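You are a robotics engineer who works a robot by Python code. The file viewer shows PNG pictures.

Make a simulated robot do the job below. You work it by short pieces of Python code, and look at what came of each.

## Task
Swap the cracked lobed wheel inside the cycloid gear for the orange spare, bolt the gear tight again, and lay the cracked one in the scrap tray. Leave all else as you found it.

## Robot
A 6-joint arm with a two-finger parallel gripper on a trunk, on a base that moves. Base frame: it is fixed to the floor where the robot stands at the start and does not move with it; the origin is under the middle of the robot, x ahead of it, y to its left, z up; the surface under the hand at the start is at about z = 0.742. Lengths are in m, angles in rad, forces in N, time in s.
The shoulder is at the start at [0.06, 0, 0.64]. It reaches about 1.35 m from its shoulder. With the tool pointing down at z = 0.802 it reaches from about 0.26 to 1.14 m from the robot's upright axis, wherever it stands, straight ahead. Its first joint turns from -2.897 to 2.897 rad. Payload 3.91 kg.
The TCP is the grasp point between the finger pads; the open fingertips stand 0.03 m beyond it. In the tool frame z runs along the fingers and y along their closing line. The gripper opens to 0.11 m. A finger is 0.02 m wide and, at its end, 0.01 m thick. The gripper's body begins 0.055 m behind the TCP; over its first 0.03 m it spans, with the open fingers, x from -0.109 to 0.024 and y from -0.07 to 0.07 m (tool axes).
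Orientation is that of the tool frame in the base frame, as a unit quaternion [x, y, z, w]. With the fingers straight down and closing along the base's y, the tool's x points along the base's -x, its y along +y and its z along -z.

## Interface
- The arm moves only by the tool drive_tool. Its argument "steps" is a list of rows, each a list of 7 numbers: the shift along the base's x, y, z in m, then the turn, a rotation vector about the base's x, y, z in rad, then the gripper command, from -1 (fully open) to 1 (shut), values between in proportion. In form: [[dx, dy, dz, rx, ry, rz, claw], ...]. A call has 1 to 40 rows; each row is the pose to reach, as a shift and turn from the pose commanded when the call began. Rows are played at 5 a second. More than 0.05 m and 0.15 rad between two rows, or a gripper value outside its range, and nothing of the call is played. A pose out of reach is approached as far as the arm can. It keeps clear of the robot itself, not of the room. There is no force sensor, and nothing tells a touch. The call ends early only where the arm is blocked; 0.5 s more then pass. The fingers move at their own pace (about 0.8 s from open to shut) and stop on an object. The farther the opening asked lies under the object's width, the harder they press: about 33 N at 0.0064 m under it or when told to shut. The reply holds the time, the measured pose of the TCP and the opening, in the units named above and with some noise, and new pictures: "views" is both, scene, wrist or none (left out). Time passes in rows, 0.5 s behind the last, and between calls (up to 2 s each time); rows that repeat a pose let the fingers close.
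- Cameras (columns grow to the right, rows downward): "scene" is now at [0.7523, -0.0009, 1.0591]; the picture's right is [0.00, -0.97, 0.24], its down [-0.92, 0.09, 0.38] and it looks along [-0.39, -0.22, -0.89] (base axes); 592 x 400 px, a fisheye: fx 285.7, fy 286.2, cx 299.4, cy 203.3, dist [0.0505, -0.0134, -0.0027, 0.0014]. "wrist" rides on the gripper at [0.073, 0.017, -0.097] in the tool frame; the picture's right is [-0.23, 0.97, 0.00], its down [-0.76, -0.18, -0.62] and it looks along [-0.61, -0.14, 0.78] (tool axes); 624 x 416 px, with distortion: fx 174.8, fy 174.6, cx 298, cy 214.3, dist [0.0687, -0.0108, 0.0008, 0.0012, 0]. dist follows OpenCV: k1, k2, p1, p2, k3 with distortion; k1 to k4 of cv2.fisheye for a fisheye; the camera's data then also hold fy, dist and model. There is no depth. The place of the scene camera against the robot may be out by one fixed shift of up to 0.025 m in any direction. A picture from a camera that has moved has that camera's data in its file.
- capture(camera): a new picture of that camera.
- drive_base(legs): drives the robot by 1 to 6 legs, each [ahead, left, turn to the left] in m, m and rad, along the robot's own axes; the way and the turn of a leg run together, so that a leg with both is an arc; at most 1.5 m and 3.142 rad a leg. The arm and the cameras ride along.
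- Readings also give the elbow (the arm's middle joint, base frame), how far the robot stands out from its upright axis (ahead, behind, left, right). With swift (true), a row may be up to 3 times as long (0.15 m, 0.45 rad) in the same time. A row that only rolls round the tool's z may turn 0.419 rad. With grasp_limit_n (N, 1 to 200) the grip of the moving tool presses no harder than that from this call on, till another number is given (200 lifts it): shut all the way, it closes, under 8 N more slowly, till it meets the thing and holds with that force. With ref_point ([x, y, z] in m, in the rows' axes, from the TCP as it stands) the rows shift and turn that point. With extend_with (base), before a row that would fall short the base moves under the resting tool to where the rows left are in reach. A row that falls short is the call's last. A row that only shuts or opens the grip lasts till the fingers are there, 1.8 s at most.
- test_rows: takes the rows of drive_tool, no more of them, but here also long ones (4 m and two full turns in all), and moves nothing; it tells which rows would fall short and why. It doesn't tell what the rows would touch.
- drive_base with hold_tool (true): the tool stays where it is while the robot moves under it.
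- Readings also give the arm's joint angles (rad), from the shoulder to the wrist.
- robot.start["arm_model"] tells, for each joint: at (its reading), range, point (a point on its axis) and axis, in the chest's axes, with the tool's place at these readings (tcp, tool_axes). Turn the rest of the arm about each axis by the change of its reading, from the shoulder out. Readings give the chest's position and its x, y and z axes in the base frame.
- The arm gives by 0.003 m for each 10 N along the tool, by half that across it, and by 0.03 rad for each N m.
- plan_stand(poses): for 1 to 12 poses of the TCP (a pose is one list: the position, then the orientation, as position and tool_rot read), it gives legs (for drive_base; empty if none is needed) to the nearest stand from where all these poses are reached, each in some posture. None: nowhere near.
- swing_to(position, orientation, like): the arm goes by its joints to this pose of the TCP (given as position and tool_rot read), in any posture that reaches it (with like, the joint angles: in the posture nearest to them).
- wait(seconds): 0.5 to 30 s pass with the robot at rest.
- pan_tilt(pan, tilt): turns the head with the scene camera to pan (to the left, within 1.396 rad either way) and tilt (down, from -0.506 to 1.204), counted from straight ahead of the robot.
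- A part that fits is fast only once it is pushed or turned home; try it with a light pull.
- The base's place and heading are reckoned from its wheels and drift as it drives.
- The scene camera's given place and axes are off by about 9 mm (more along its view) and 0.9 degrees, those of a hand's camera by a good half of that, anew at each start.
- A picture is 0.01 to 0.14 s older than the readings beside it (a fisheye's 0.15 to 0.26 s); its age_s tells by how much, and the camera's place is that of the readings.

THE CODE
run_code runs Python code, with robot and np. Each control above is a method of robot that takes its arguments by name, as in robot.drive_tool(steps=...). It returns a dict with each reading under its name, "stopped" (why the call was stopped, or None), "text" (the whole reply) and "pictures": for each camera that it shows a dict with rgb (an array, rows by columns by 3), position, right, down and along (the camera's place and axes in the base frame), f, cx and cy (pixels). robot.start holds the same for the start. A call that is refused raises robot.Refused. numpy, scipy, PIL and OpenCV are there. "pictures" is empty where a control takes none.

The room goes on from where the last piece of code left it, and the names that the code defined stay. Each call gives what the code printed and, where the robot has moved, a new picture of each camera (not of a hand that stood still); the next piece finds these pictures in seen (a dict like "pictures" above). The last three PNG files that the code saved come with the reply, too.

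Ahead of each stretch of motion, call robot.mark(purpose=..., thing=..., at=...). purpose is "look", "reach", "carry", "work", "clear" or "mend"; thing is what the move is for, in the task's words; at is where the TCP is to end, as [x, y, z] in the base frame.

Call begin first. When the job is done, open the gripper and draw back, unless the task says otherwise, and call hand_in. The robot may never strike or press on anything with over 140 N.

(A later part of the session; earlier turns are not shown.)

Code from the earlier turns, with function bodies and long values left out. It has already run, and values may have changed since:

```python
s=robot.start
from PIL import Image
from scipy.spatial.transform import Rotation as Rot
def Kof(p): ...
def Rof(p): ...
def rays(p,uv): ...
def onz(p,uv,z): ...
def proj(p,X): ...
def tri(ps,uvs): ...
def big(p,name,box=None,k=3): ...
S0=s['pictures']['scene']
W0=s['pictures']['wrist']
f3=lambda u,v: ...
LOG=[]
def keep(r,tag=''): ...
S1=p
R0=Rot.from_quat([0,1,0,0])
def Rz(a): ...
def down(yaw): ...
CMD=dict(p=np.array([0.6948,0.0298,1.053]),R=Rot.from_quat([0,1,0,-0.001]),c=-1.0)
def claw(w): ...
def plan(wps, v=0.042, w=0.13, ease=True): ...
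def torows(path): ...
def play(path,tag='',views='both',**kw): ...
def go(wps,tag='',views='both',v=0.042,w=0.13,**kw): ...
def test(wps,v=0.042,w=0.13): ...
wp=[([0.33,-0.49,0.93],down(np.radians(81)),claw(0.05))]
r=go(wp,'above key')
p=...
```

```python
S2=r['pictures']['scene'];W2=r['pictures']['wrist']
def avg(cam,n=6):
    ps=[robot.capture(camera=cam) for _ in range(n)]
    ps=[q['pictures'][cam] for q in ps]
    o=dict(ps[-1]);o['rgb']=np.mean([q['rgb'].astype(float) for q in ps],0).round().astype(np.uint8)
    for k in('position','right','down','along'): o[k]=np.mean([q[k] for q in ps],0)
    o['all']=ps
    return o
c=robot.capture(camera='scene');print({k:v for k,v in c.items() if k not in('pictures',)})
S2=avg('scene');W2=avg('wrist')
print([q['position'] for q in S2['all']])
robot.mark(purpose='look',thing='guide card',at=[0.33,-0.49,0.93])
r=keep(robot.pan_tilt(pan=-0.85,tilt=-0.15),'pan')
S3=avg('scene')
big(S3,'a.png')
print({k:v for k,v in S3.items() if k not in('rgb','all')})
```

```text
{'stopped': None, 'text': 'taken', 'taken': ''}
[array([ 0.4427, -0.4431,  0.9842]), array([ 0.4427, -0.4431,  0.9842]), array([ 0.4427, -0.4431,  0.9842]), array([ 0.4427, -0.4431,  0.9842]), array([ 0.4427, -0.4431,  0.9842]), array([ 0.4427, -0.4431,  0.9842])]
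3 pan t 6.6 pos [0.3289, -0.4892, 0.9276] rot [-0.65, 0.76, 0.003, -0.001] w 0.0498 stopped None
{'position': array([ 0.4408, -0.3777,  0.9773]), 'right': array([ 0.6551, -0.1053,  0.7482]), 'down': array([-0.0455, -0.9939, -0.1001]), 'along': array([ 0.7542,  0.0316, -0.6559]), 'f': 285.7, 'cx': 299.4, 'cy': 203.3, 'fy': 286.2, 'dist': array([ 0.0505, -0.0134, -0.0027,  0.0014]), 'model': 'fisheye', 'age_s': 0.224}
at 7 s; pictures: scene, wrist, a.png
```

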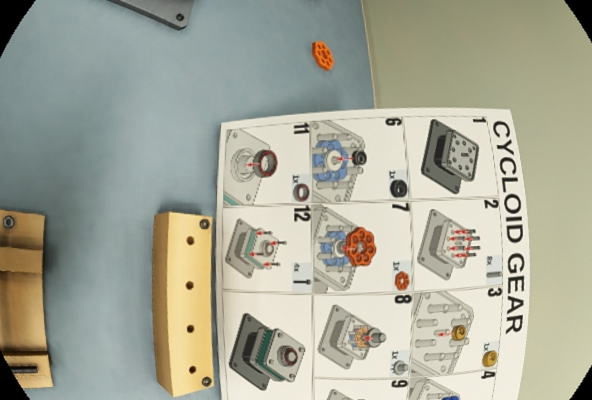

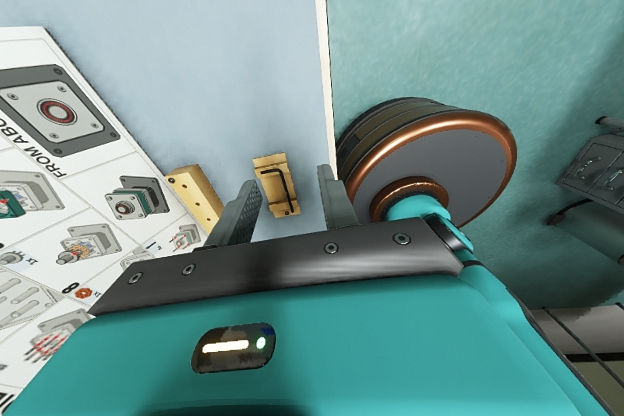

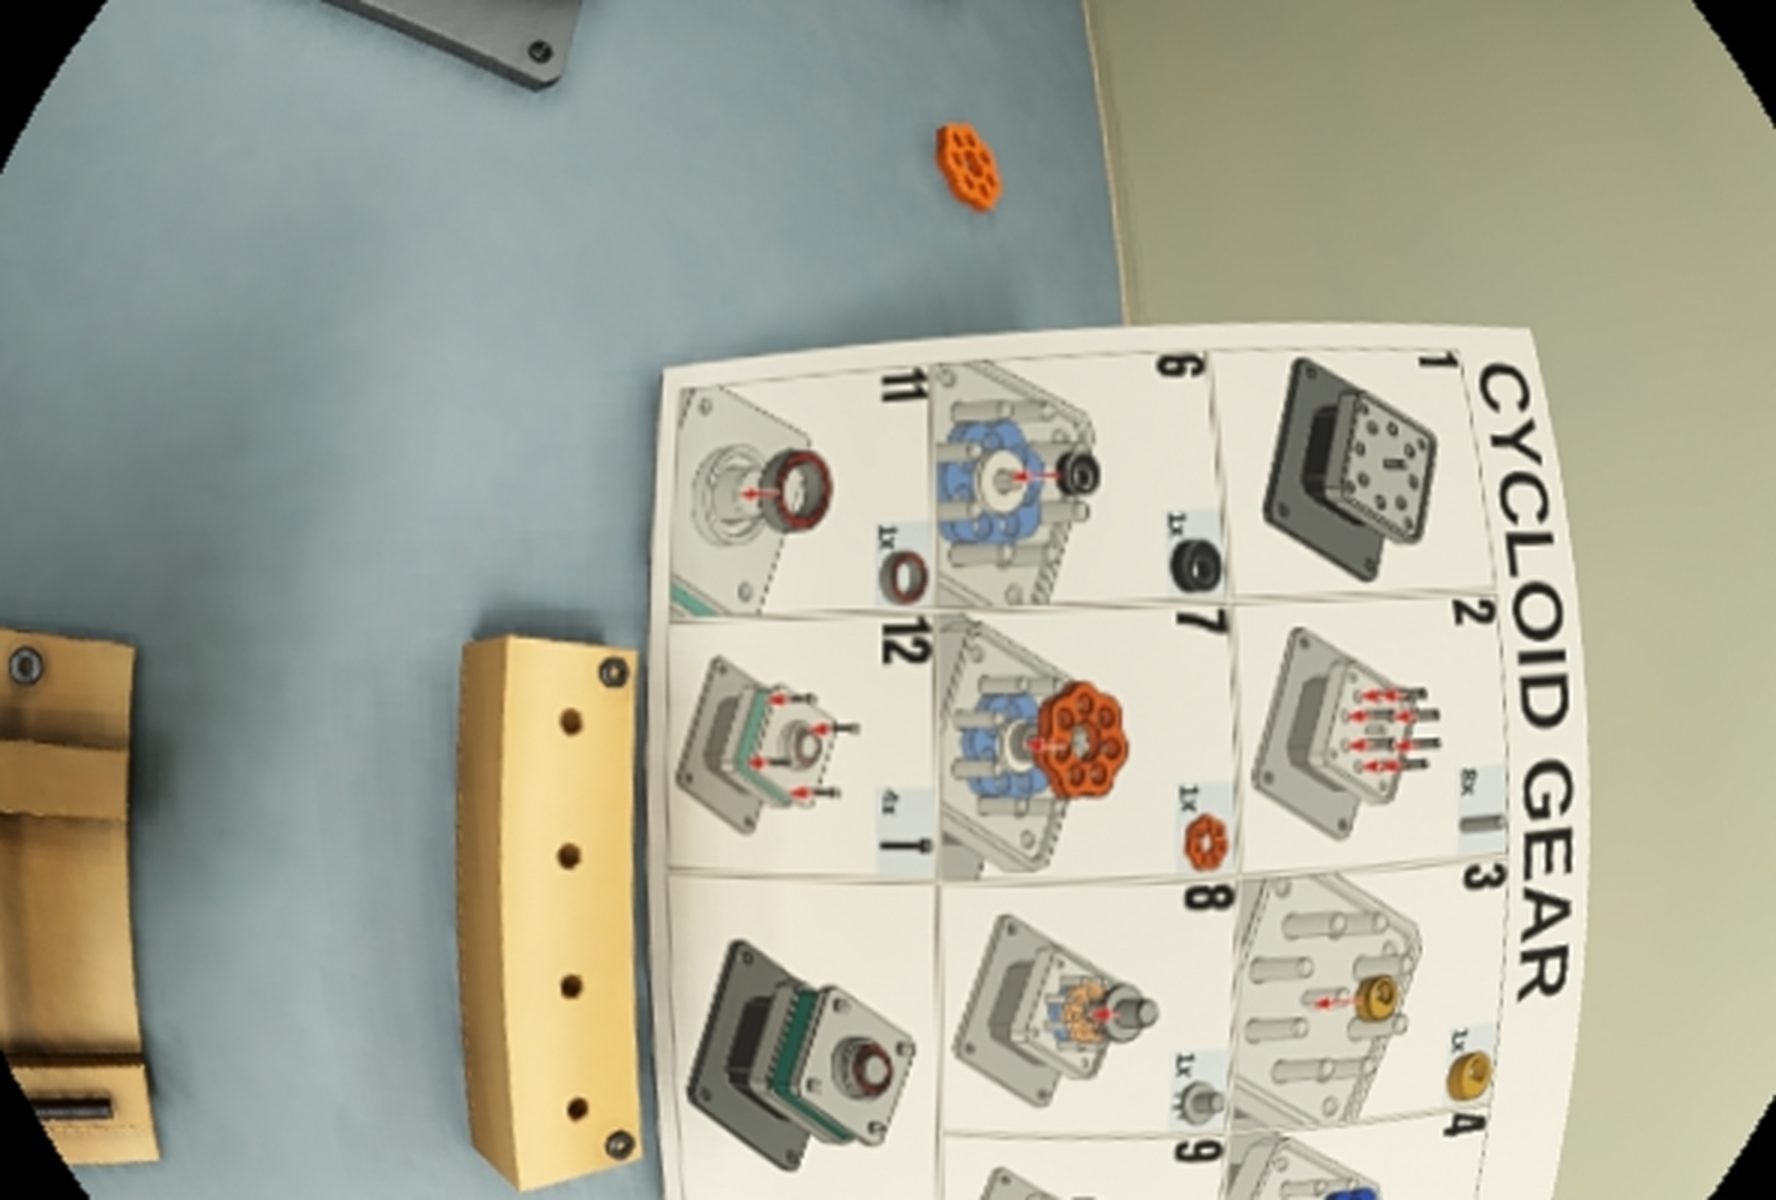

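```python
def rotcrop(p,box,name,k=8):
    im=Image.fromarray(p['rgb']).crop(box).rotate(90,expand=True)
    im.resize((im.width*k,im.height*k),Image.BICUBIC).save(name)
rotcrop(S3,(215,110,420,390),'a.png',7)
rotcrop(S2,(165,80,380,320),'b.png',8)
rotcrop(S2,(350,0,480,320),'c.png',6)
```

```text
at 7 s; pictures: a.png, b.png, c.png
```

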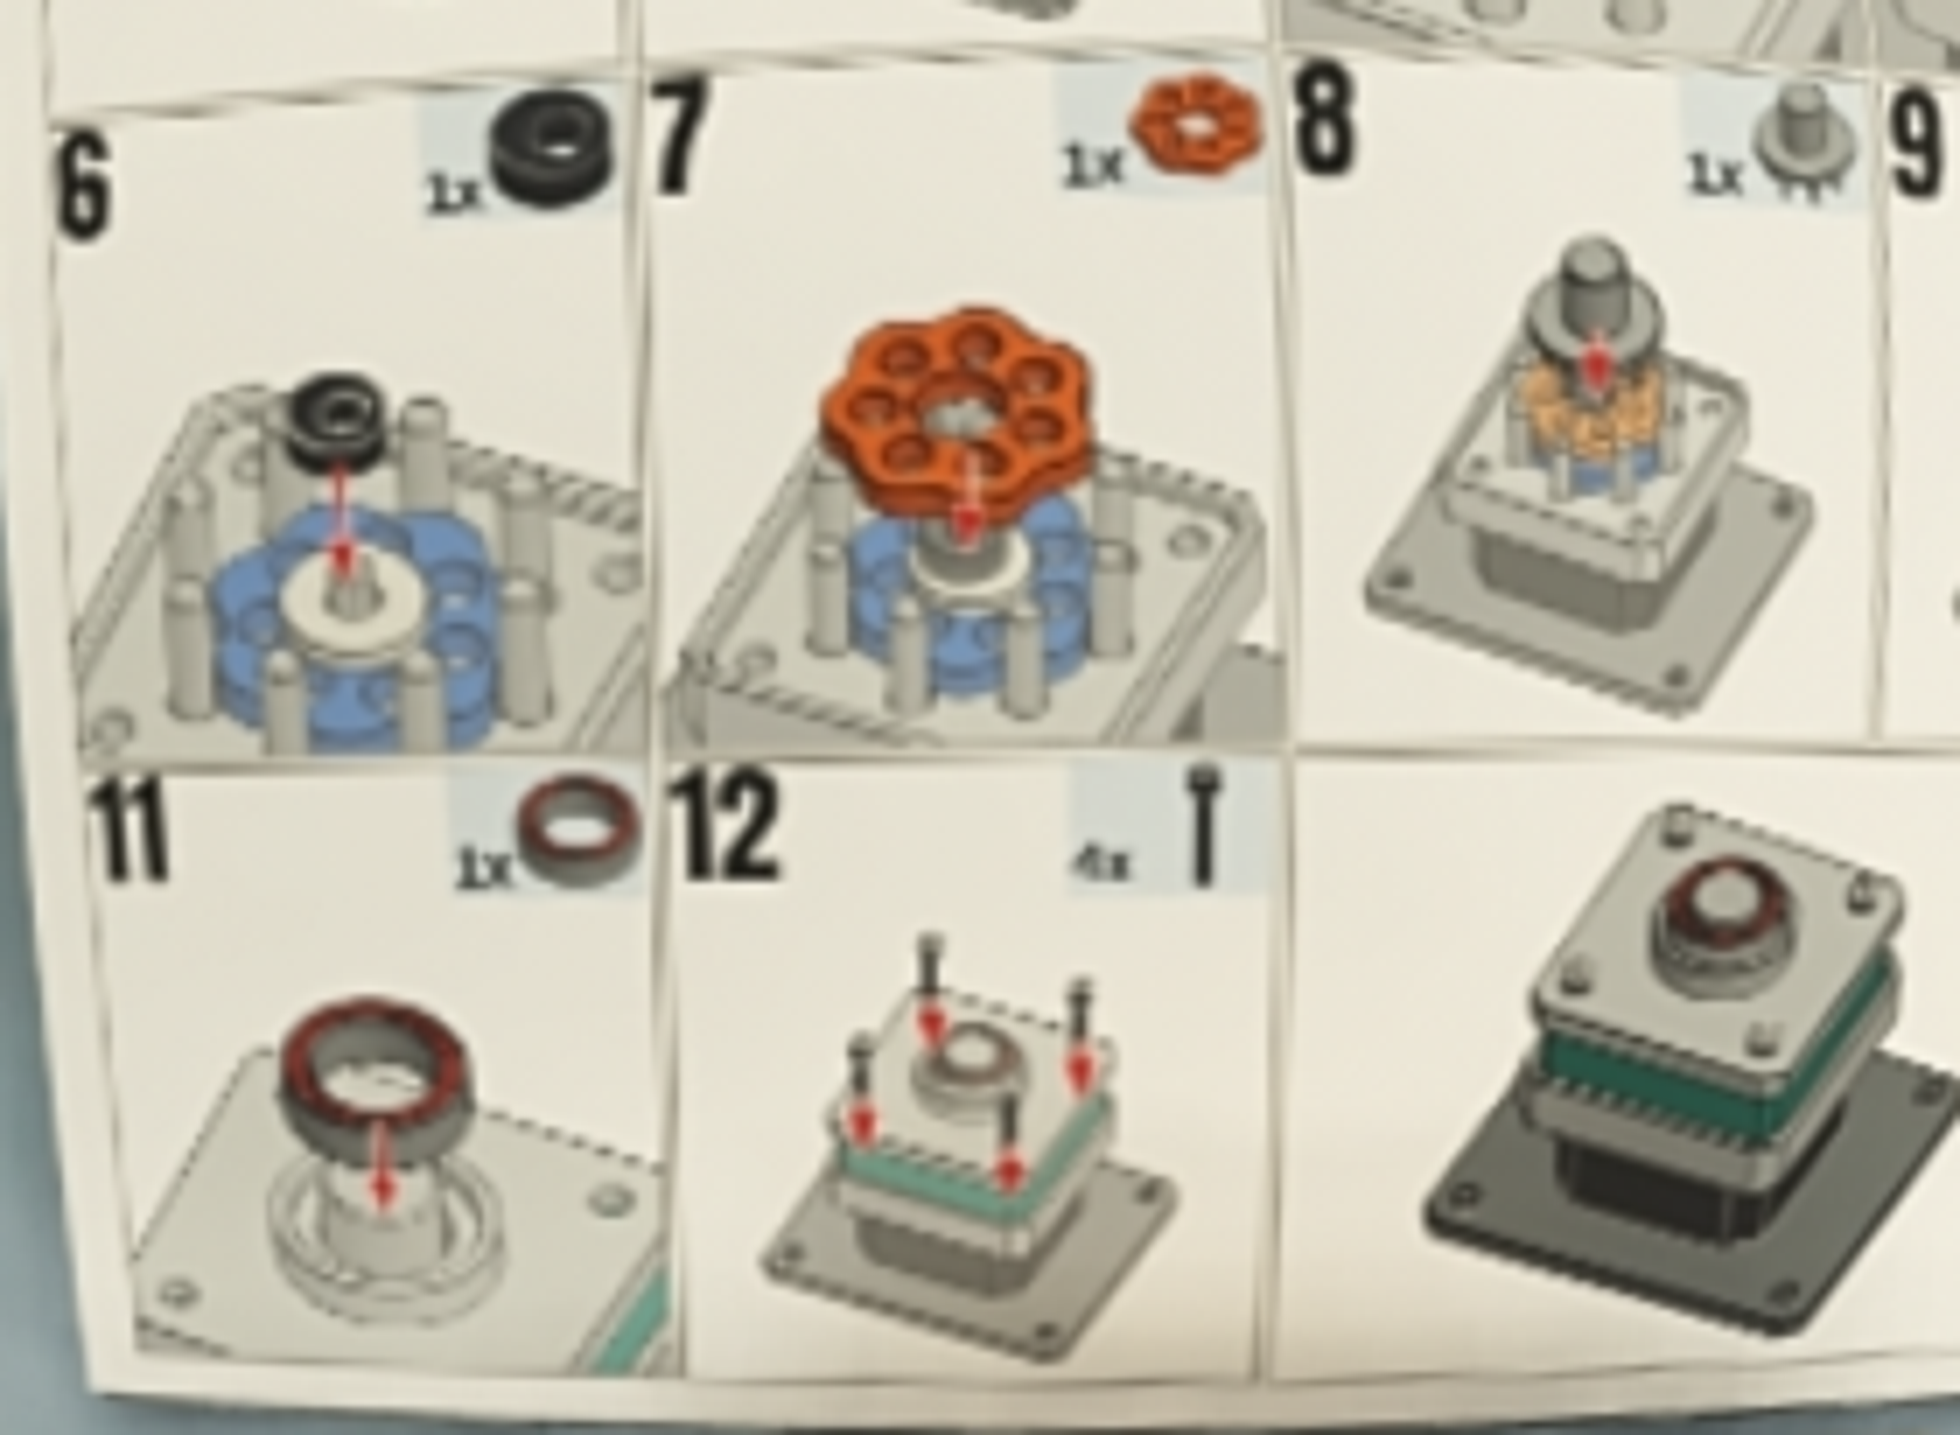

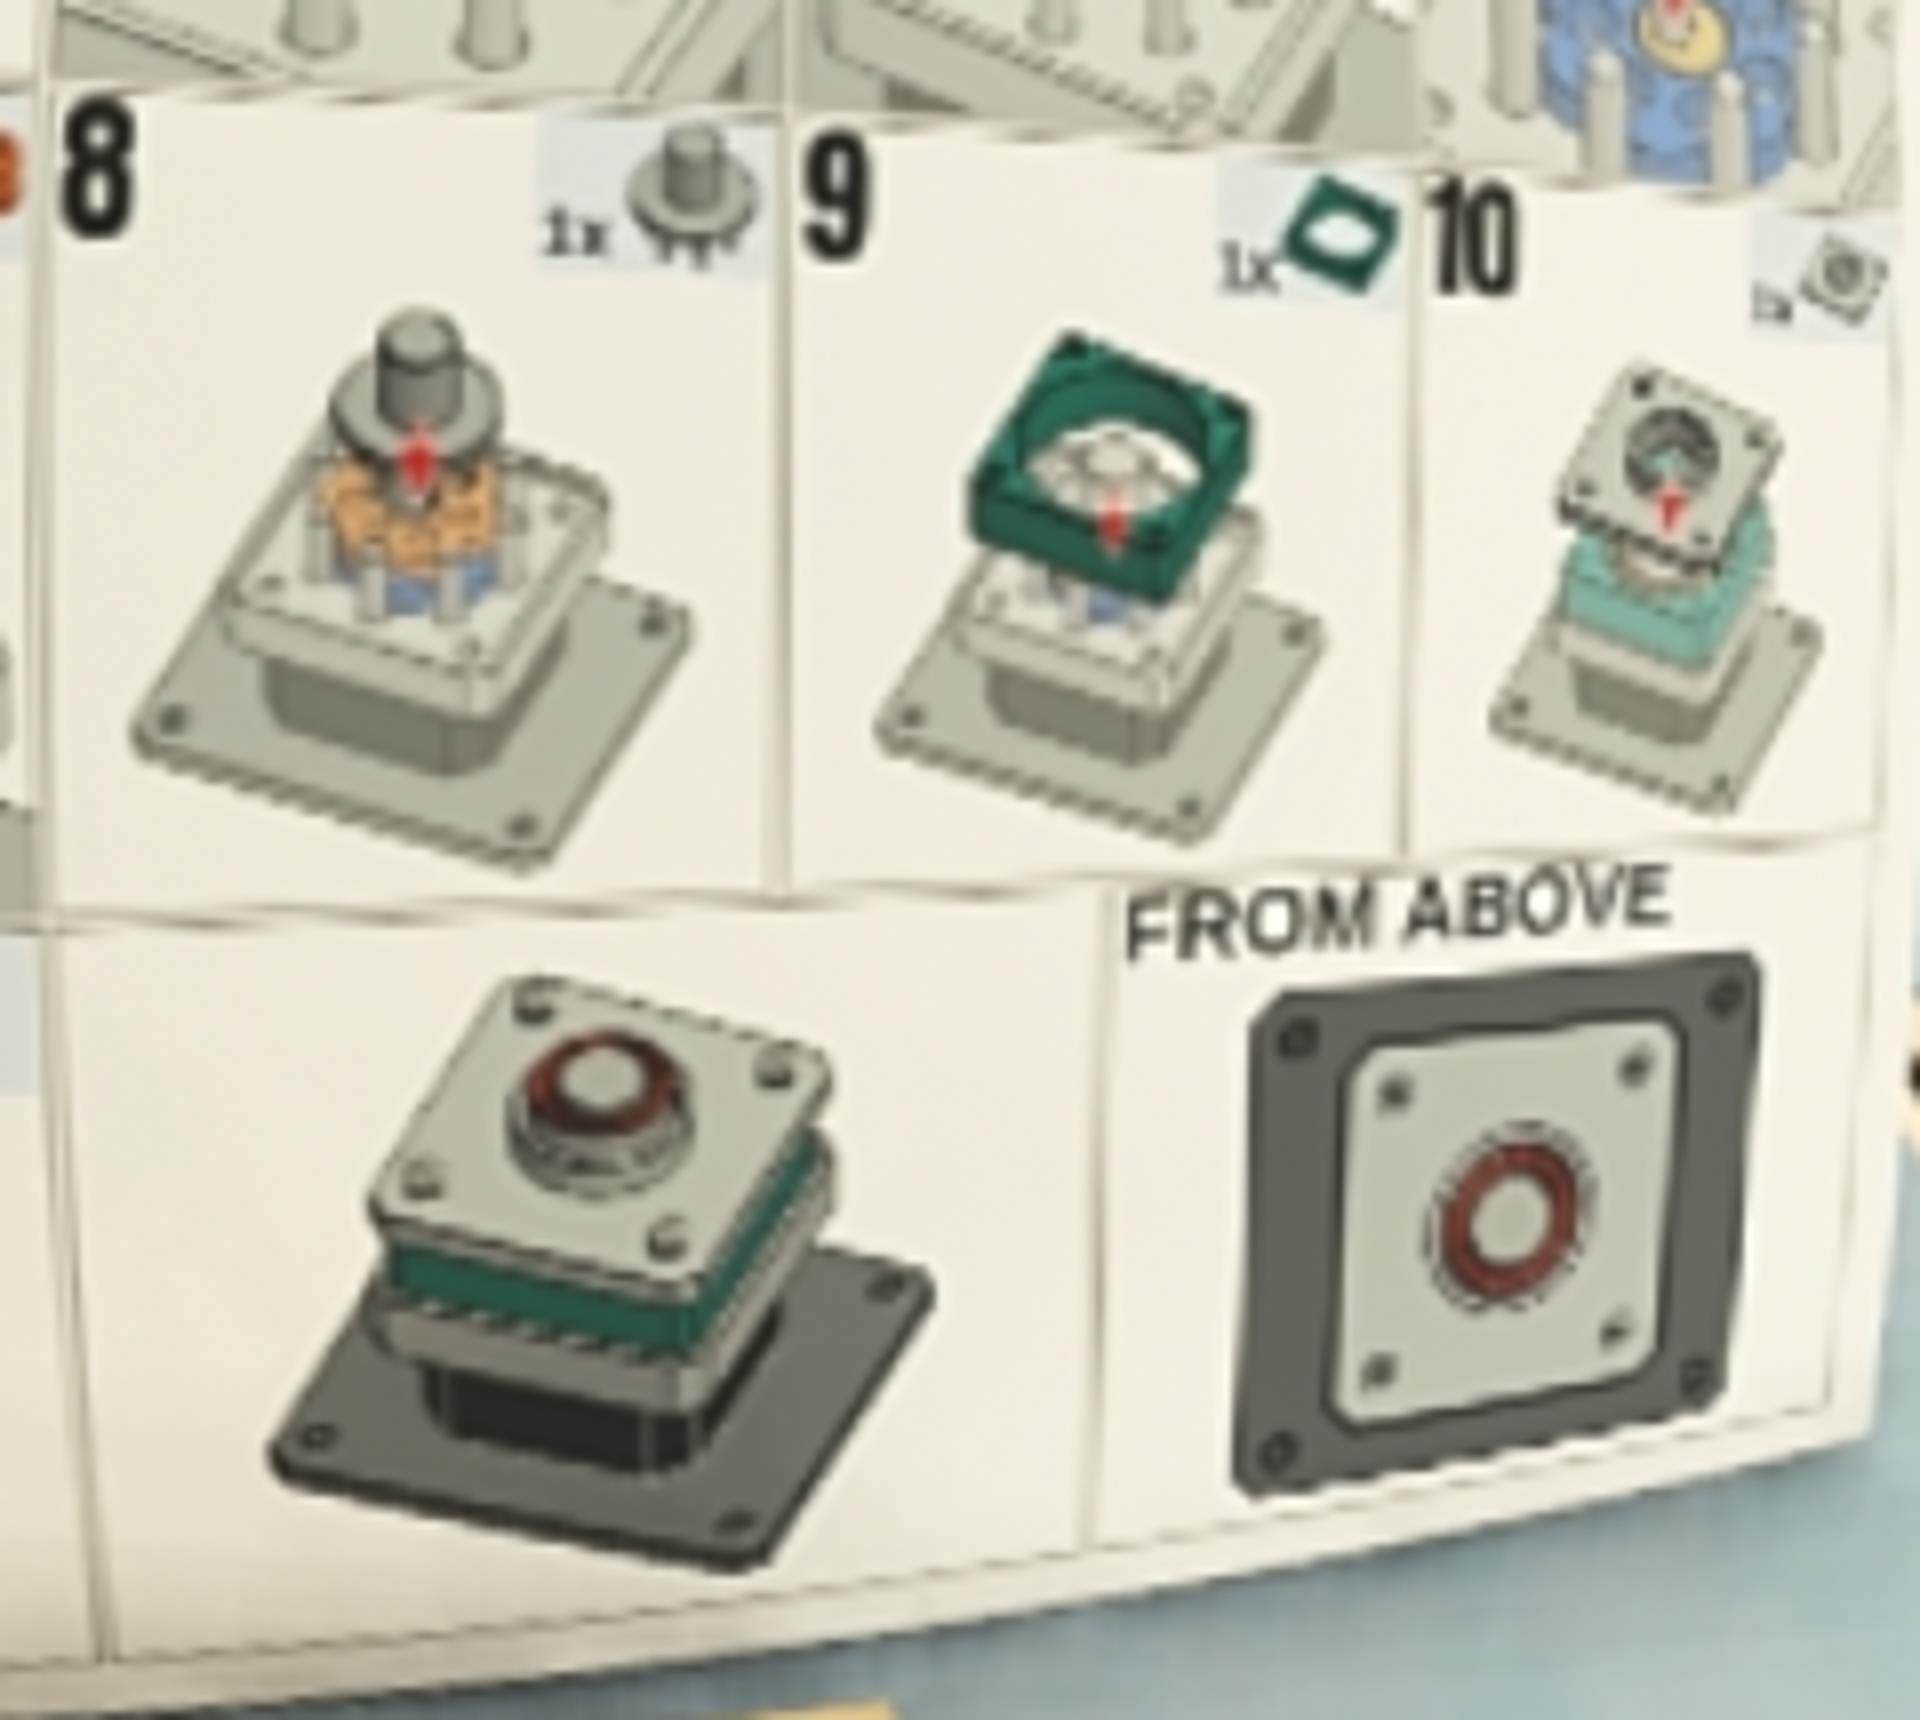

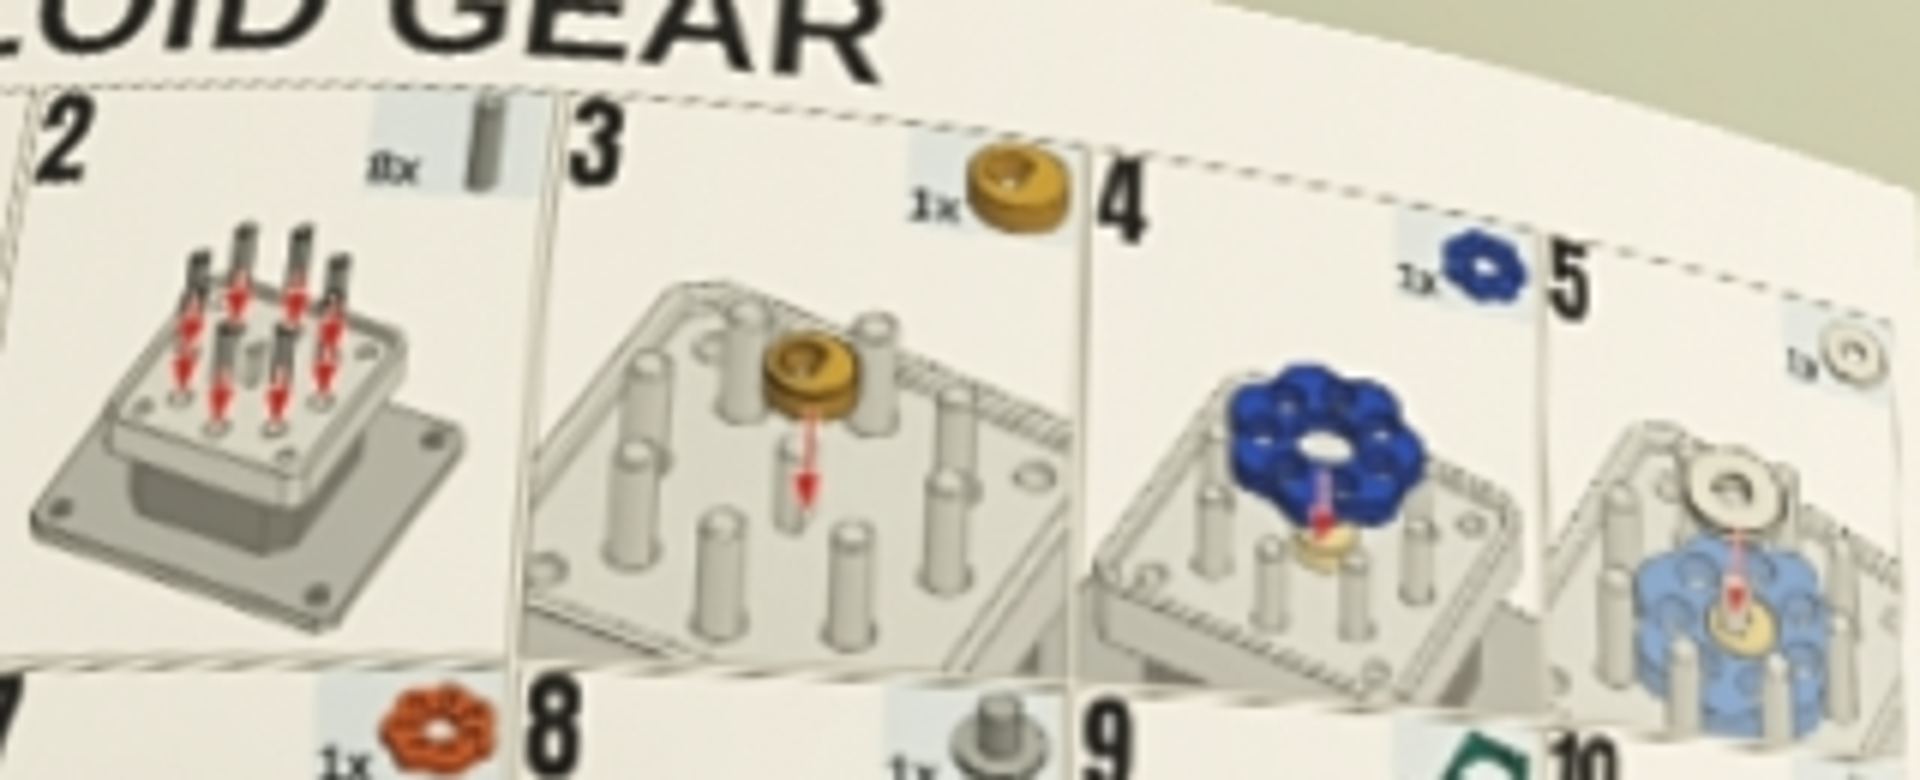

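```python
print(LOG[3]['r']['text'])
robot.mark(purpose='look',thing='hex key',at=[0.33,-0.49,0.93])
r=keep(robot.pan_tilt(pan=0.0,tilt=0.30),'pan')
print(r['text'])
S4=avg('scene');W4=avg('wrist')
big(S4,'a.png')
for q in (S4,W4): print({k:v for k,v in q.items() if k not in('rgb','all')})
```

```text
t: 6.6
position: [0.3289, -0.4892, 0.9276]
tool_rot: [-0.65, 0.76, 0.003, -0.001]
gripper_width: 0.0498
joint angles: [1.07, -0.049, 0.0, 1.885, -0.002, 1.307, -2.482]
elbow: [0.0655, -0.0148, 1.236]
robot x, y, heading: [-0.0008, 0.0012, 0.003]
stands out: [0.432, 0.305, 0.305, 0.588]
chest position: [0.0621, -0.0012, 0.6399]
chest axes: [[1.0, 0.0, -0.0018], [0.0, 1.0, 0.0016], [0.0018, -0.0016, 1.0]]
head pan, tilt: [-0.85, -0.148]
4 pan t 8.2 pos [0.3289, -0.4892, 0.9276] rot [-0.65, 0.76, 0.003, -0.001] w 0.0498 stopped None
t: 8.2
position: [0.3289, -0.4892, 0.9276]
tool_rot: [-0.65, 0.76, 0.003, -0.001]
gripper_width: 0.0498
joint angles: [1.07, -0.049, 0.0, 1.885, -0.002, 1.307, -2.482]
elbow: [0.0655, -0.0148, 1.236]
robot x, y, heading: [-0.0008, 0.0012, 0.003]
stands out: [0.394, 0.305, 0.305, 0.588]
chest position: [0.0621, -0.0012, 0.6399]
chest axes: [[1.0, 0.0, -0.0018], [0.0, 1.0, 0.0016], [0.0018, -0.0016, 1.0]]
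head pan, tilt: [0.002, 0.298]
{'position': array([ 0.3405, -0.4198,  0.9291]), 'right': array([ 0.9876, -0.1569, -0.0053]), 'down': array([-0.1485, -0.9447,  0.2924]), 'along': array([-0.0509, -0.288 , -0.9563]), 'f': 285.7, 'cx': 299.4, 'cy': 203.3, 'fy': 286.2, 'dist': array([ 0.0505, -0.0134, -0.0027,  0.0014]), 'model': 'fisheye', 'age_s': 0.225}
{'position': array([ 0.3012, -0.5611,  1.0246]), 'right': array([-0.9266,  0.376 ,  0.0049]), 'down': array([0.2966, 0.7227, 0.6243]), 'along': array([ 0.2313,  0.5799, -0.7811]), 'f': 174.8, 'cx': 298.0, 'cy': 214.3, 'fy': 174.6, 'dist': array([ 0.0687, -0.0108,  0.0008,  0.0012,  0.    ]), 'model': 'radial', 'age_s': 0.045}
at 8 s; pictures: scene, wrist, a.png
```

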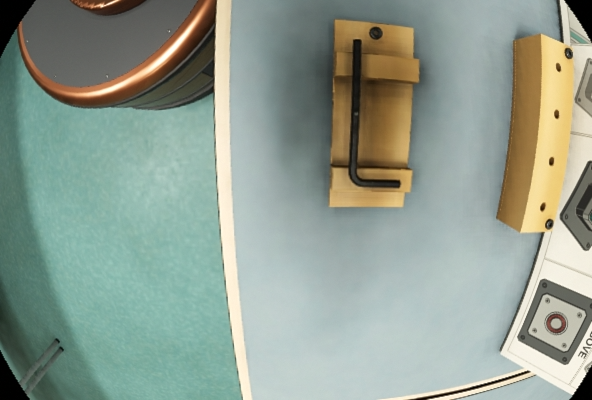

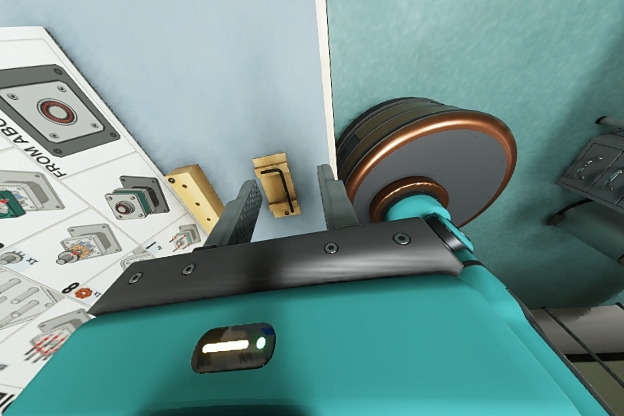

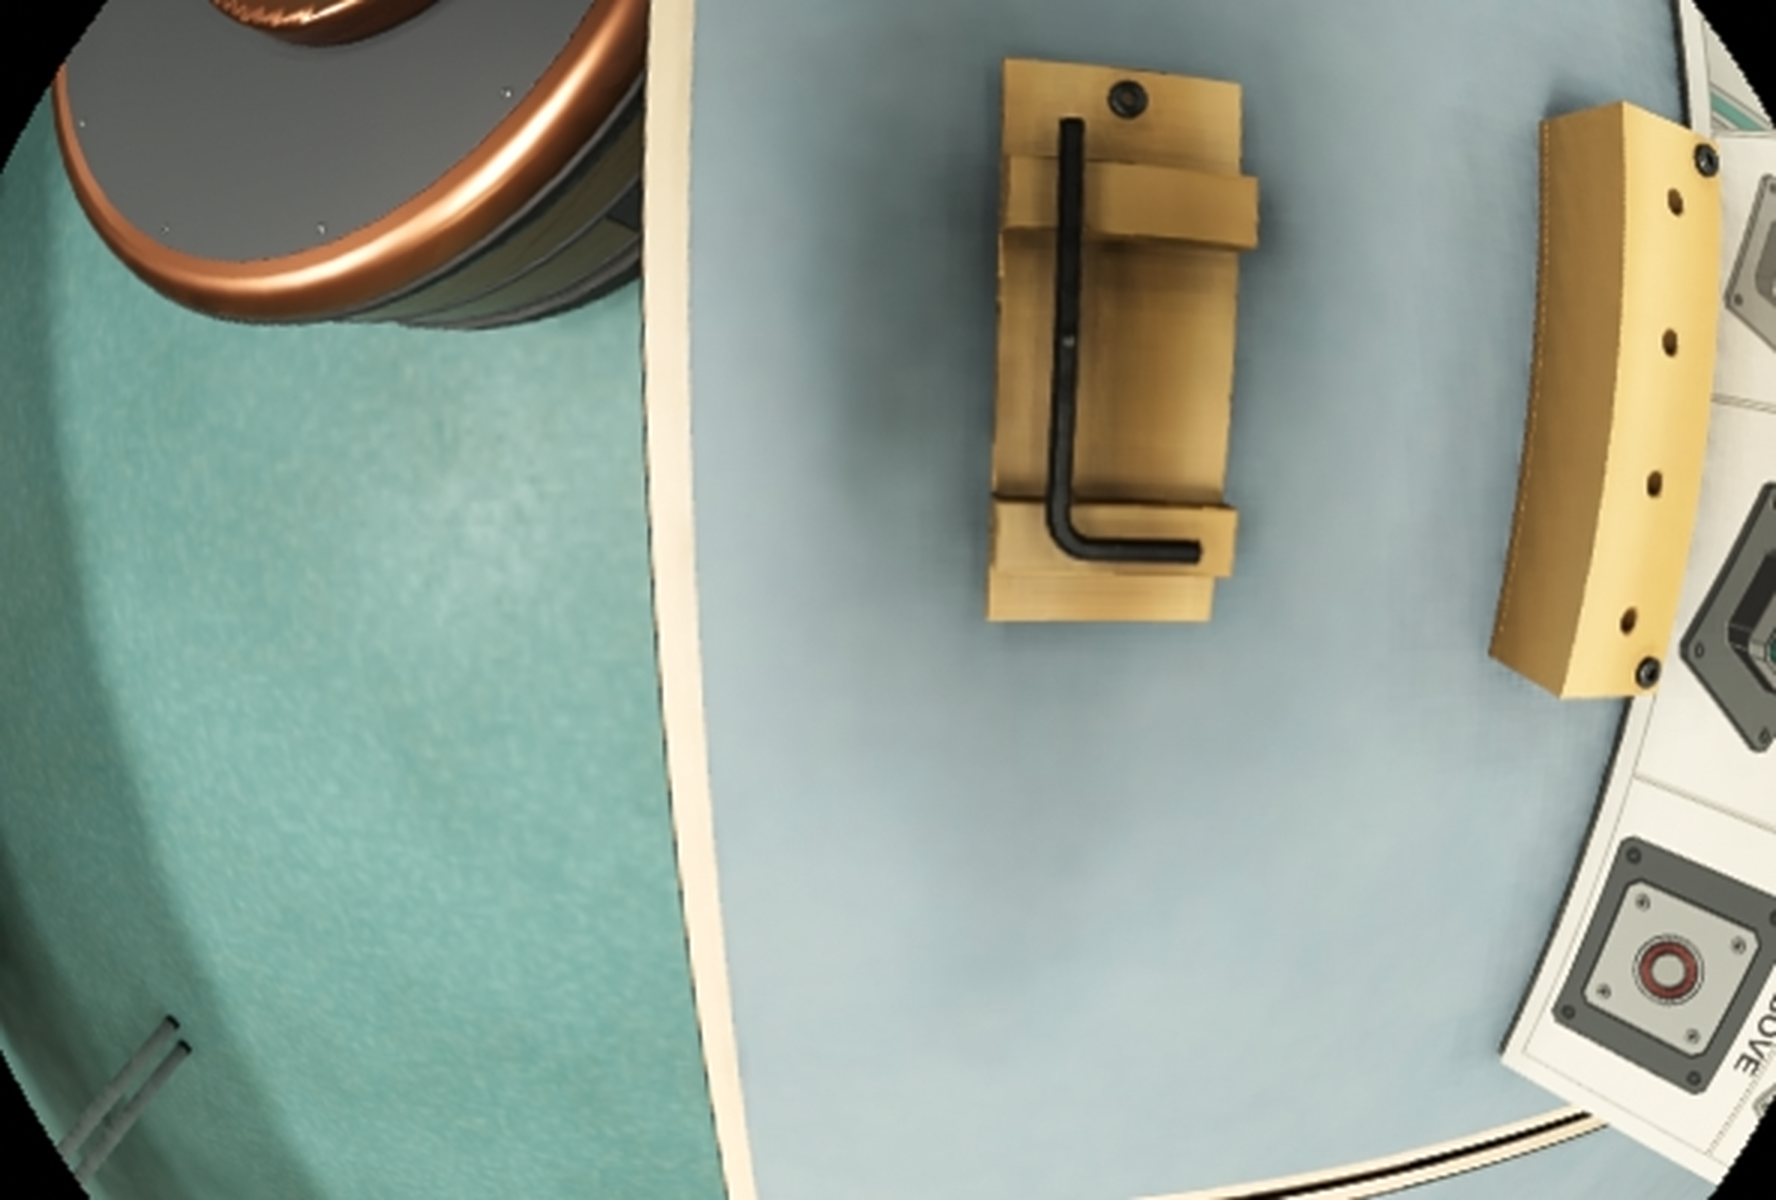

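```python
from scipy.optimize import least_squares
from scipy import ndimage as ndi
def gray(p): return p['rgb'].astype(float).mean(2)
def blob(p,uv,rad,ch=None,it=3):
    g=gray(p) if ch is None else p['rgb'][...,ch].astype(float)
    u,v=uv
    for _ in range(it):
        yy,xx=np.mgrid[-rad:rad+.01:.25,-rad:rad+.01:.25];m=xx**2+yy**2<=rad**2
        a=ndi.map_coordinates(g,[v+yy,u+xx],order=1,mode='nearest')
        ring=(xx**2+yy**2>(.85*rad)**2)&m
        bg=np.median(a[ring]);lo=a[m].min()
        w=np.clip(((bg*.85+lo*.15)-a)/((bg-lo)*.5),0,1)*m
        u+=(w*xx).sum()/w.sum();v+=(w*yy).sum()/w.sum()
    return np.array([u,v])
V=dict(S0=S0,W0=W0,S1=S1,S2=S2,S3=S3,S4=S4,W4=W4)
OBS=[]
def ob(view,name,u,v,rad=0,sig=None,k=3):
    uv=np.array([(u+.5)/k-.5,(v+.5)/k-.5])
    if rad:
        q=blob(V[view],uv,rad)
        if np.linalg.norm(q-uv)<2.5: uv=q
        else: print('bad',view,name,q-uv)
    OBS.append((view,name,uv,sig or (0.25 if rad else 0.6)))
for vw,pts,rad in [('S0',[(1426,688),(1461,688),(1493,689),(1522,689)],3),('S1',[(739,685),(780,675),(816,665),(848,657)],3.5),
   ('S2',[(401,105),(404,242),(413,381),(429,516)],7),('S3',[(570,721),(569,855),(571,986),(577,1108)],7),('S4',[(1675,202),(1669,342),(1654,484),(1628,621)],7)]:
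    for i,(u,v) in enumerate(pts): ob(vw,'h%d'%i,u,v,rad)
ob('W0','h0',58,207,5)
big(W4,'a.png',(0,20,330,250),6)
print(W2['position'],W4['position'],np.abs(W2['rgb'].astype(int)-W4['rgb']).mean())
```

```text
[ 0.2988 -0.56    1.0254] [ 0.3012 -0.5611  1.0246] 8.432466305062459
at 8 s; pictures: a.png
```

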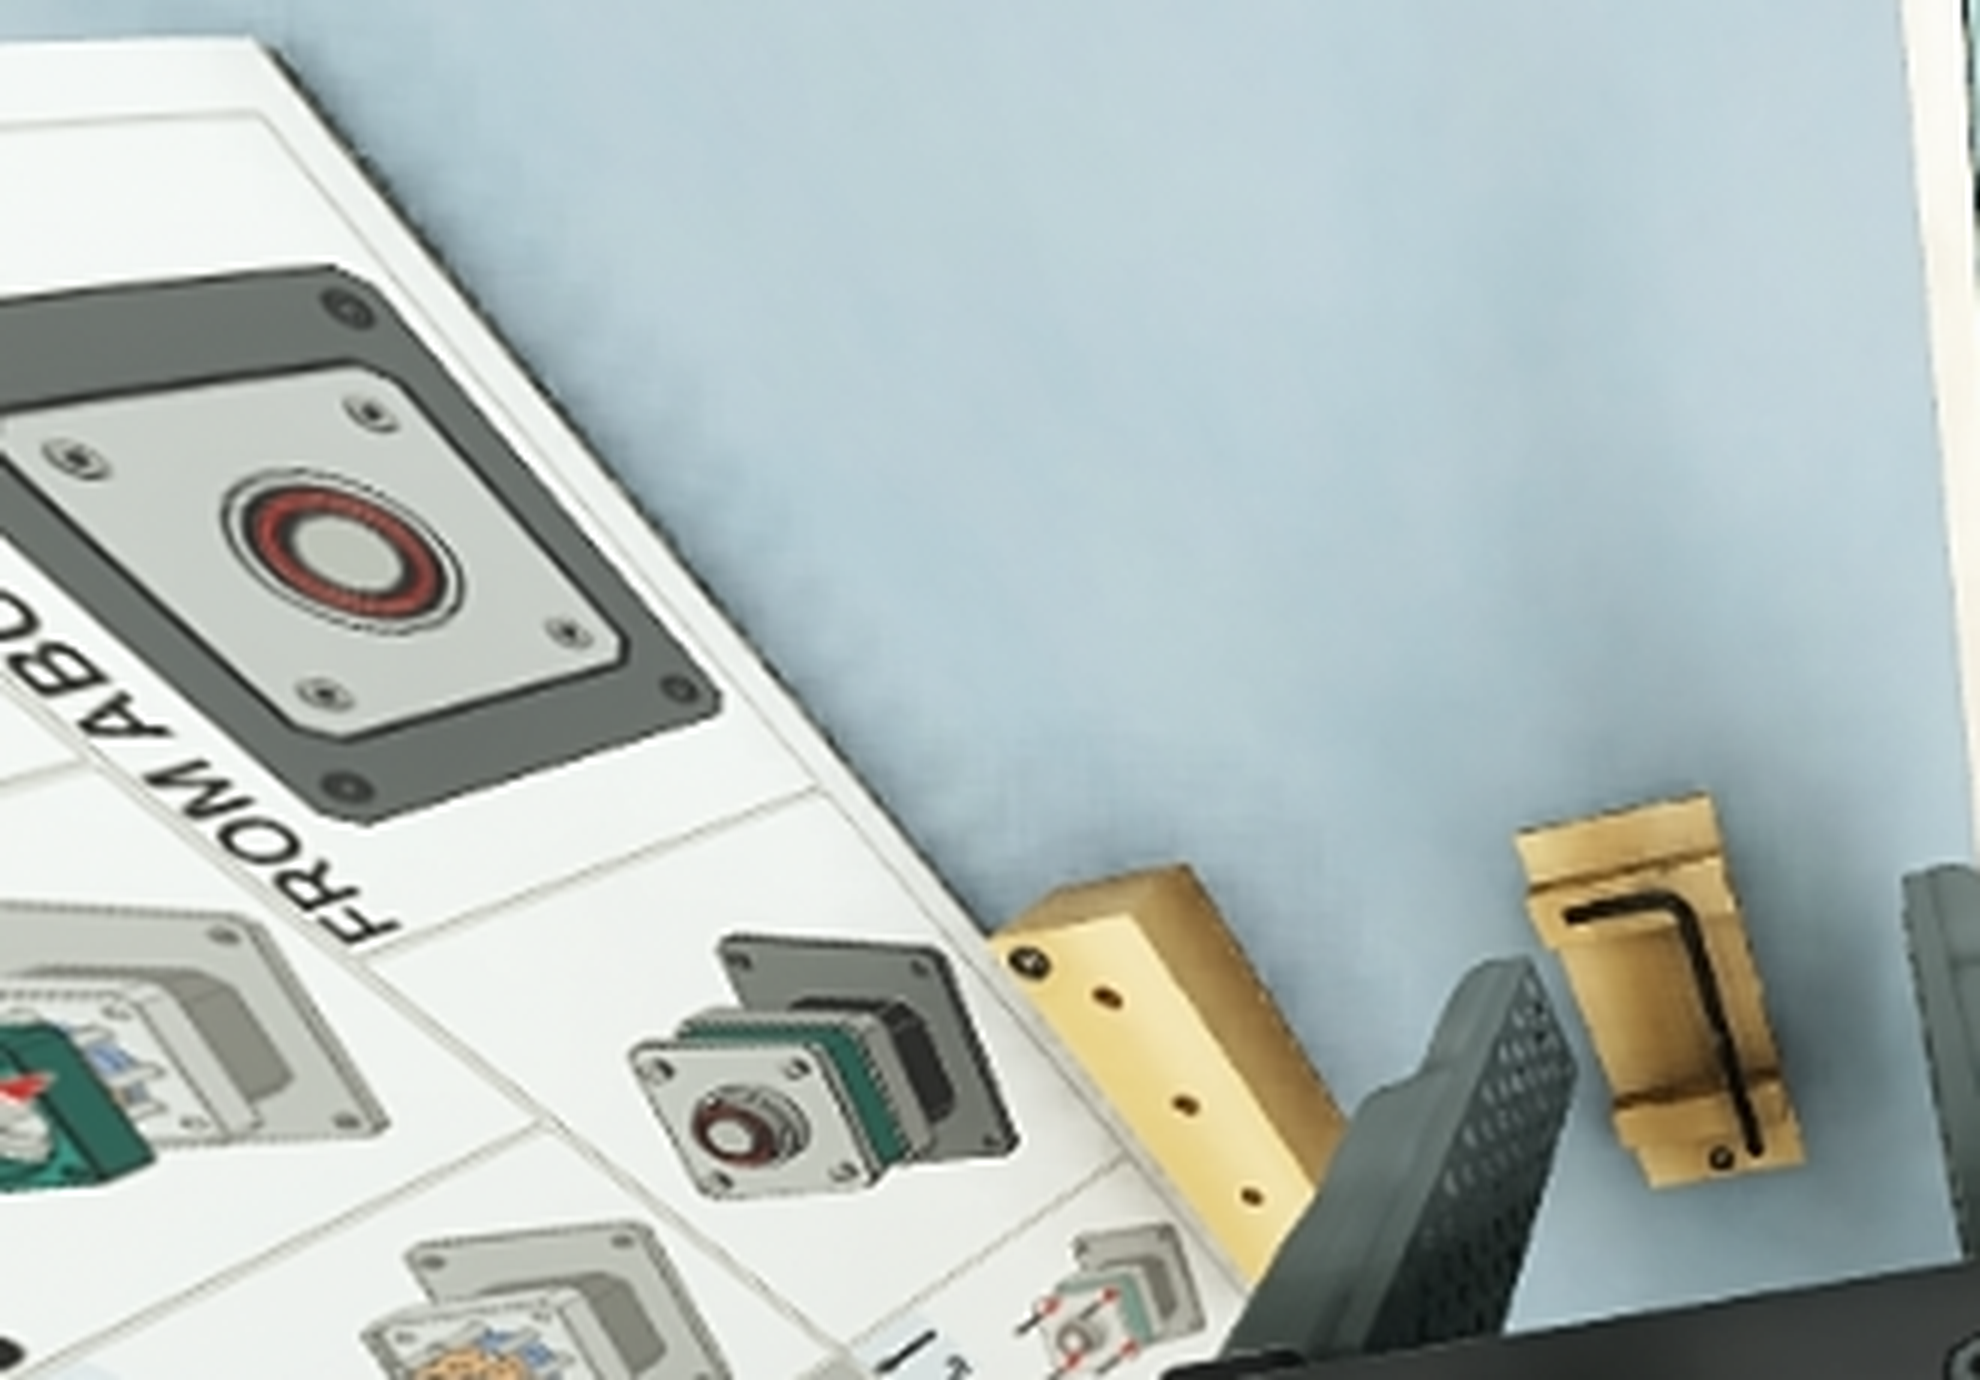

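```python
V['W2']=W2
def ob6(view,name,u,v,rad=0,sig=None,box=(0,20),k=6):
    ob(view,name,u+box[0]*k,v+box[1]*k,rad,sig,k)
W4pts={'h3':(1107,997,4),'h2':(1186,1104,4),'h1':(1251,1196,3.5),'bs2':(1028,962,5.5),'cs':(1721,1158,3.5),'fa':(370,412,2.5),'fb':(77,459,2.5),'fc':(325,693,2),'fd':(569,633,2),
 'ktip':(1755,1155,0),'kshort':(1566,916,0),'cc2':(256,36,0),'cr_a':(1515,831,0),'cr_b':(1708,792,0),'cr_c':(1804,1167,0),'cr_d':(1650,1189,0)}
for n,(u,v,rad) in W4pts.items(): ob6('W4',n,u,v,rad)
for vw,n,uv,sg in list(OBS):
    if vw=='W4' and sg==0.25:
        q=blob(W2,uv,W4pts[n][2]); X=onz(W4,uv,0.75)
        print(n,q-uv,proj(W2,X)[0]-uv); OBS.append(('W2',n,q,0.25))
ob('S0','bs1',1420,668,4);ob('S1','bs1',726,668,4);ob('S2','bs1',446,56,8);ob('S3','bs1',613,672,8);ob('S4','bs1',1706,159,0);ob('W0','bs1',104,235,0)
ob('S1','bs2',863,637,0);ob('S2','bs2',475,556,8);ob('S3','bs2',619,1144,8);ob('S4','bs2',1647,672,0)
ob('S1','cs',696,872,3.5);ob('S3','cs',26,665,0);ob('S4','cs',1127,99,9)
ob('S4','fa',1603,991,2);ob('S4','fb',1692,1036,2);ob('S4','fc',1738,945,2);ob('S4','fd',1642,902,2)
ob('S2','fa',640,846,0);ob('S2','fb',739,852,2);ob('S2','fc',729,763,2);ob('S2','fd',625,757,2)
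ob('S4','ktip',1072,117,0,1);ob('S4','kshort',1201,551,0,1);ob('S3','kshort',111,1108,0,1)
ob('S4','cc2',1503,1052,0);ob('S2','cc2',603,941,0)
ob('S4','cr_a',1210,621);ob('S4','cr_b',988,620);ob('S4','cr_c',1004,59);ob('S4','cr_d',1242,84);ob('S3','cr_d',134,647);ob('S3','cr_a',159,1160)
ob('S0','spare',968,75);ob('S1','spare',131,198);ob('W0','spare',773,550);ob('S3','spare',971,165,0,1)
ob('S0','g1',1056,712);ob('S1','g1',362,820);ob('W0','g1',483,114);ob('S3','g1',540,51)
ob('S0','g2',811,707);ob('S1','g2',119,884);ob('W0','g2',707,103)
ob('S0','g3',786,884);ob('S1','g3',178,1071)
ob('S0','cc1',1266,586);ob('S1','cc1',537,636);ob('W0','cc1',384,290);ob('S3','cc1',664,369)
ob('S1','ct1',1045,335);ob('W0','ct1',168,785);ob('S3','ct1',1530,328)
ob('S1','ct2',1281,424);ob('S2','ct2',1343,957)
for n,a,b in [('b0',(1083,860),(401,962)),('b1',(918,868),(240,1020)),('b2',(888,997),(286,1153)),('b3',(1039,983),(428,1089))]:
    ob('S0',n,*a,6);ob('S1',n,*b,6)
CAL=np.zeros(15)
def cor(p,c=None):
    c=CAL if c is None else c
    R=Rof(p);o=dict(p)
    if p['model']=='fisheye': t,rv,sh=c[6:9],c[9:12],c[12:15]
    else: t,rv,sh=c[0:3],c[3:6],0
    R2=R@Rot.from_rotvec(rv).as_matrix()
    o['position']=np.array(p['position'])+R@t+sh;o['right'],o['down'],o['along']=R2.T
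    return o
PRI=np.r_[[.004]*3,[.006]*3,[.008]*3,[.012]*3,[.015]*3]
def ba(verbose=True):
    global CAL,PTS,COV
    names=sorted({o[1] for o in OBS if sum(q[1]==o[1] for q in OBS)>1})
    obs=[o for o in OBS if o[1] in names]
    X0=[tri([cor(V[o[0]]) for o in obs if o[1]==n],[o[2] for o in obs if o[1]==n])[0] for n in names]
    vs=sorted({o[0] for o in obs});idx={v:[i for i,o in enumerate(obs) if o[0]==v] for v in vs}
    pi=np.array([names.index(o[1]) for o in obs]);uv=np.array([o[2] for o in obs]);sg=np.array([o[3] for o in obs])
    def f(x):
        X=x[15:].reshape(-1,3);e=np.zeros((len(obs),2))
        for v in vs: e[idx[v]]=proj(cor(V[v],x[:15]),X[pi[idx[v]]])-uv[idx[v]]
        return np.r_[(e/sg[:,None]).ravel(),x[:15]/PRI]
    so=least_squares(f,np.r_[CAL,np.ravel(X0)],loss='soft_l1',f_scale=2,x_scale=.001)
    CAL=so.x[:15];PTS=dict(zip(names,so.x[15:].reshape(-1,3)));COV=np.linalg.inv(so.jac.T@so.jac)
    e=so.fun[:-15].reshape(-1,2)
    print('rms',e.std());print('cal',CAL*1e3);print('sd',np.sqrt(np.diag(COV))[:15]*1e3)
    for o,ee in zip(obs,e):
        if np.abs(ee).max()>2.5: print(o[0],o[1],ee*o[3])
    if verbose:
        for n in names: print(n,PTS[n])
ba()
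```

```text
h3 [ 0.6506 -0.4312] [-0.2737 -0.3173]
h2 [ 0.5251 -0.558 ] [-0.2329 -0.38  ]
h1 [ 0.6679 -0.5644] [-0.1911 -0.426 ]
bs2 [ 0.5903 -0.3462] [-0.2211 -0.282 ]
cs [ 0.2822 -0.2157] [-0.5378 -0.4685]
fa [ 1.0094 -0.0324] [0.2588 0.4096]
fb [ 1.5761 -0.0304] [0.9691 0.5267]
fc [ 1.3004 -0.2564] [0.6924 0.1595]
fd [ 1.0321 -0.2482] [0.1171 0.107 ]
bad S0 bs1 [-2.5259 -0.9071]
rms 1.4833753860382155
cal [  9.6978   4.3868   5.3566   1.0322  -0.5966  -2.7387   4.9949  -3.8711 -11.4816 -12.2423   9.1856   3.8895  -7.6653  12.0273  -6.9439]
sd [1.132  3.3151 3.9521 3.3042 2.7779 2.512  0.3777 0.4    0.2512 0.9005 1.0017 0.4812 0.4941 0.7759 4.963 ]
S3 h0 [-0.7211  1.4365]
S3 h1 [-0.5941  0.8047]
W2 bs2 [-0.6326 -0.0428]
S3 bs1 [-1.1488  1.2243]
S3 bs2 [-0.8175  0.0603]
S3 cs [1.902  3.3587]
S4 cc2 [-1.0457  1.6339]
S2 cc2 [ 0.2078 -1.9451]
S3 cr_d [0.909  1.7164]
S1 spare [-0.9782  1.5203]
b0 [ 0.5367 -0.1228  0.8352]
b1 [ 0.5493 -0.0566  0.8362]
b2 [ 0.4857 -0.0444  0.8386]
b3 [ 0.4712 -0.1104  0.836 ]
bs1 [ 0.5513 -0.3677  0.7678]
bs2 [ 0.526  -0.5015  0.7707]
cc1 [ 0.5985 -0.2648  0.7409]
cc2 [ 0.5319 -0.6781  0.7416]
cr_a [ 0.4046 -0.4771  0.7396]
cr_b [ 0.3507 -0.4684  0.7384]
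cr_c [ 0.3721 -0.3425  0.7432]
cr_d [ 0.4273 -0.3495  0.7384]
cs [ 0.399  -0.3529  0.738 ]
ct1 [ 0.749  -0.2869  1.0002]
ct2 [ 0.6807 -0.7007  0.9992]
fa [ 0.5511 -0.6303  0.7648]
fb [ 0.5699 -0.633   0.7974]
fc [ 0.5759 -0.5955  0.7972]
fd [ 0.5568 -0.5929  0.7645]
g1 [ 0.5459 -0.1499  0.7443]
g2 [ 0.565  -0.0348  0.7391]
g3 [ 0.4724 -0.0165  0.7468]
h0 [ 0.5365 -0.3799  0.767 ]
h1 [ 0.53   -0.4153  0.7676]
h2 [ 0.5236 -0.4506  0.7681]
h3 [ 0.5173 -0.4861  0.7684]
kshort [ 0.3989 -0.4553  0.752 ]
ktip [ 0.383  -0.359   0.7508]
spare [ 0.8226 -0.1027  0.7359]
at 8 s; pictures: none, as the robot has not moved
```

```python
from PIL import ImageDraw
def tool(r): return np.array(r['position']),Rot.from_quat(r['tool_rot'])
for i,W in [(0,W0),(2,W2),(4,W4)]:
    p,R=tool(LOG[i]['r']);print(R.inv().apply(W['position']-p),(R.inv().as_matrix()@Rof(W)).T.ravel())
def overlay(p,name,box,k,pts=(),lines=(),gam=1,ret=False):
    a=p['rgb']
    if gam!=1: a=(255*(a/255.)**gam).astype(np.uint8)
    im=Image.fromarray(a).crop(box);im=im.resize((int(im.width*k),int(im.height*k)),Image.BICUBIC);d=ImageDraw.Draw(im)
    T=lambda uv:((uv[0]+.5-box[0])*k,(uv[1]+.5-box[1])*k)
    for X,col in pts:
        for uv in proj(p,X): x,y=T(uv);d.ellipse([x-2.5,y-2.5,x+2.5,y+2.5],fill=col)
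    for X,col in lines: d.line([T(uv) for uv in proj(p,X)],fill=col,width=1)
    if ret: return im
    im.save(name)
def fing(r):
    p,R=tool(r);w=r['gripper_width'];L=[]
    for sgn in(1,-1):
        y=sgn*w/2;y2=y+sgn*.01
        L.append(p+R.apply([[.01,y,-.01],[.01,y,.03],[-.01,y,.03],[-.01,y,-.01],[-.01,y,.03],[-.01,y2,.03],[.01,y2,.03],[.01,y,.03]]))
    return L
def both(W,r,name,box,k):
    im=overlay(W,name,box,k,lines=[(l,'red') for l in fing(r)],gam=.6,ret=True);d=ImageDraw.Draw(im)
    for l in fing(r): d.line([((uv[0]+.5-box[0])*k,(uv[1]+.5-box[1])*k) for uv in proj(cor(W),l)],fill='yellow')
    im.save(name)
both(W0,LOG[0]['r'],'a.png',(170,140,410,260),8)
both(W4,LOG[4]['r'],'b.png',(200,140,380,260),10)
```

```text
[ 0.0749  0.0163 -0.0959] [-0.2282  0.9736  0.0009 -0.7612 -0.1778 -0.6237 -0.6071 -0.143   0.7817]
[ 0.0744  0.0183 -0.0978] [-0.2283  0.9736 -0.0011 -0.7614 -0.1793 -0.6231 -0.6068 -0.1414  0.7822]
[ 0.0751  0.0168 -0.0971] [-0.2278  0.9737  0.0014 -0.7614 -0.1773 -0.6236 -0.6069 -0.1431  0.7818]
at 8 s; pictures: a.png, b.png
```

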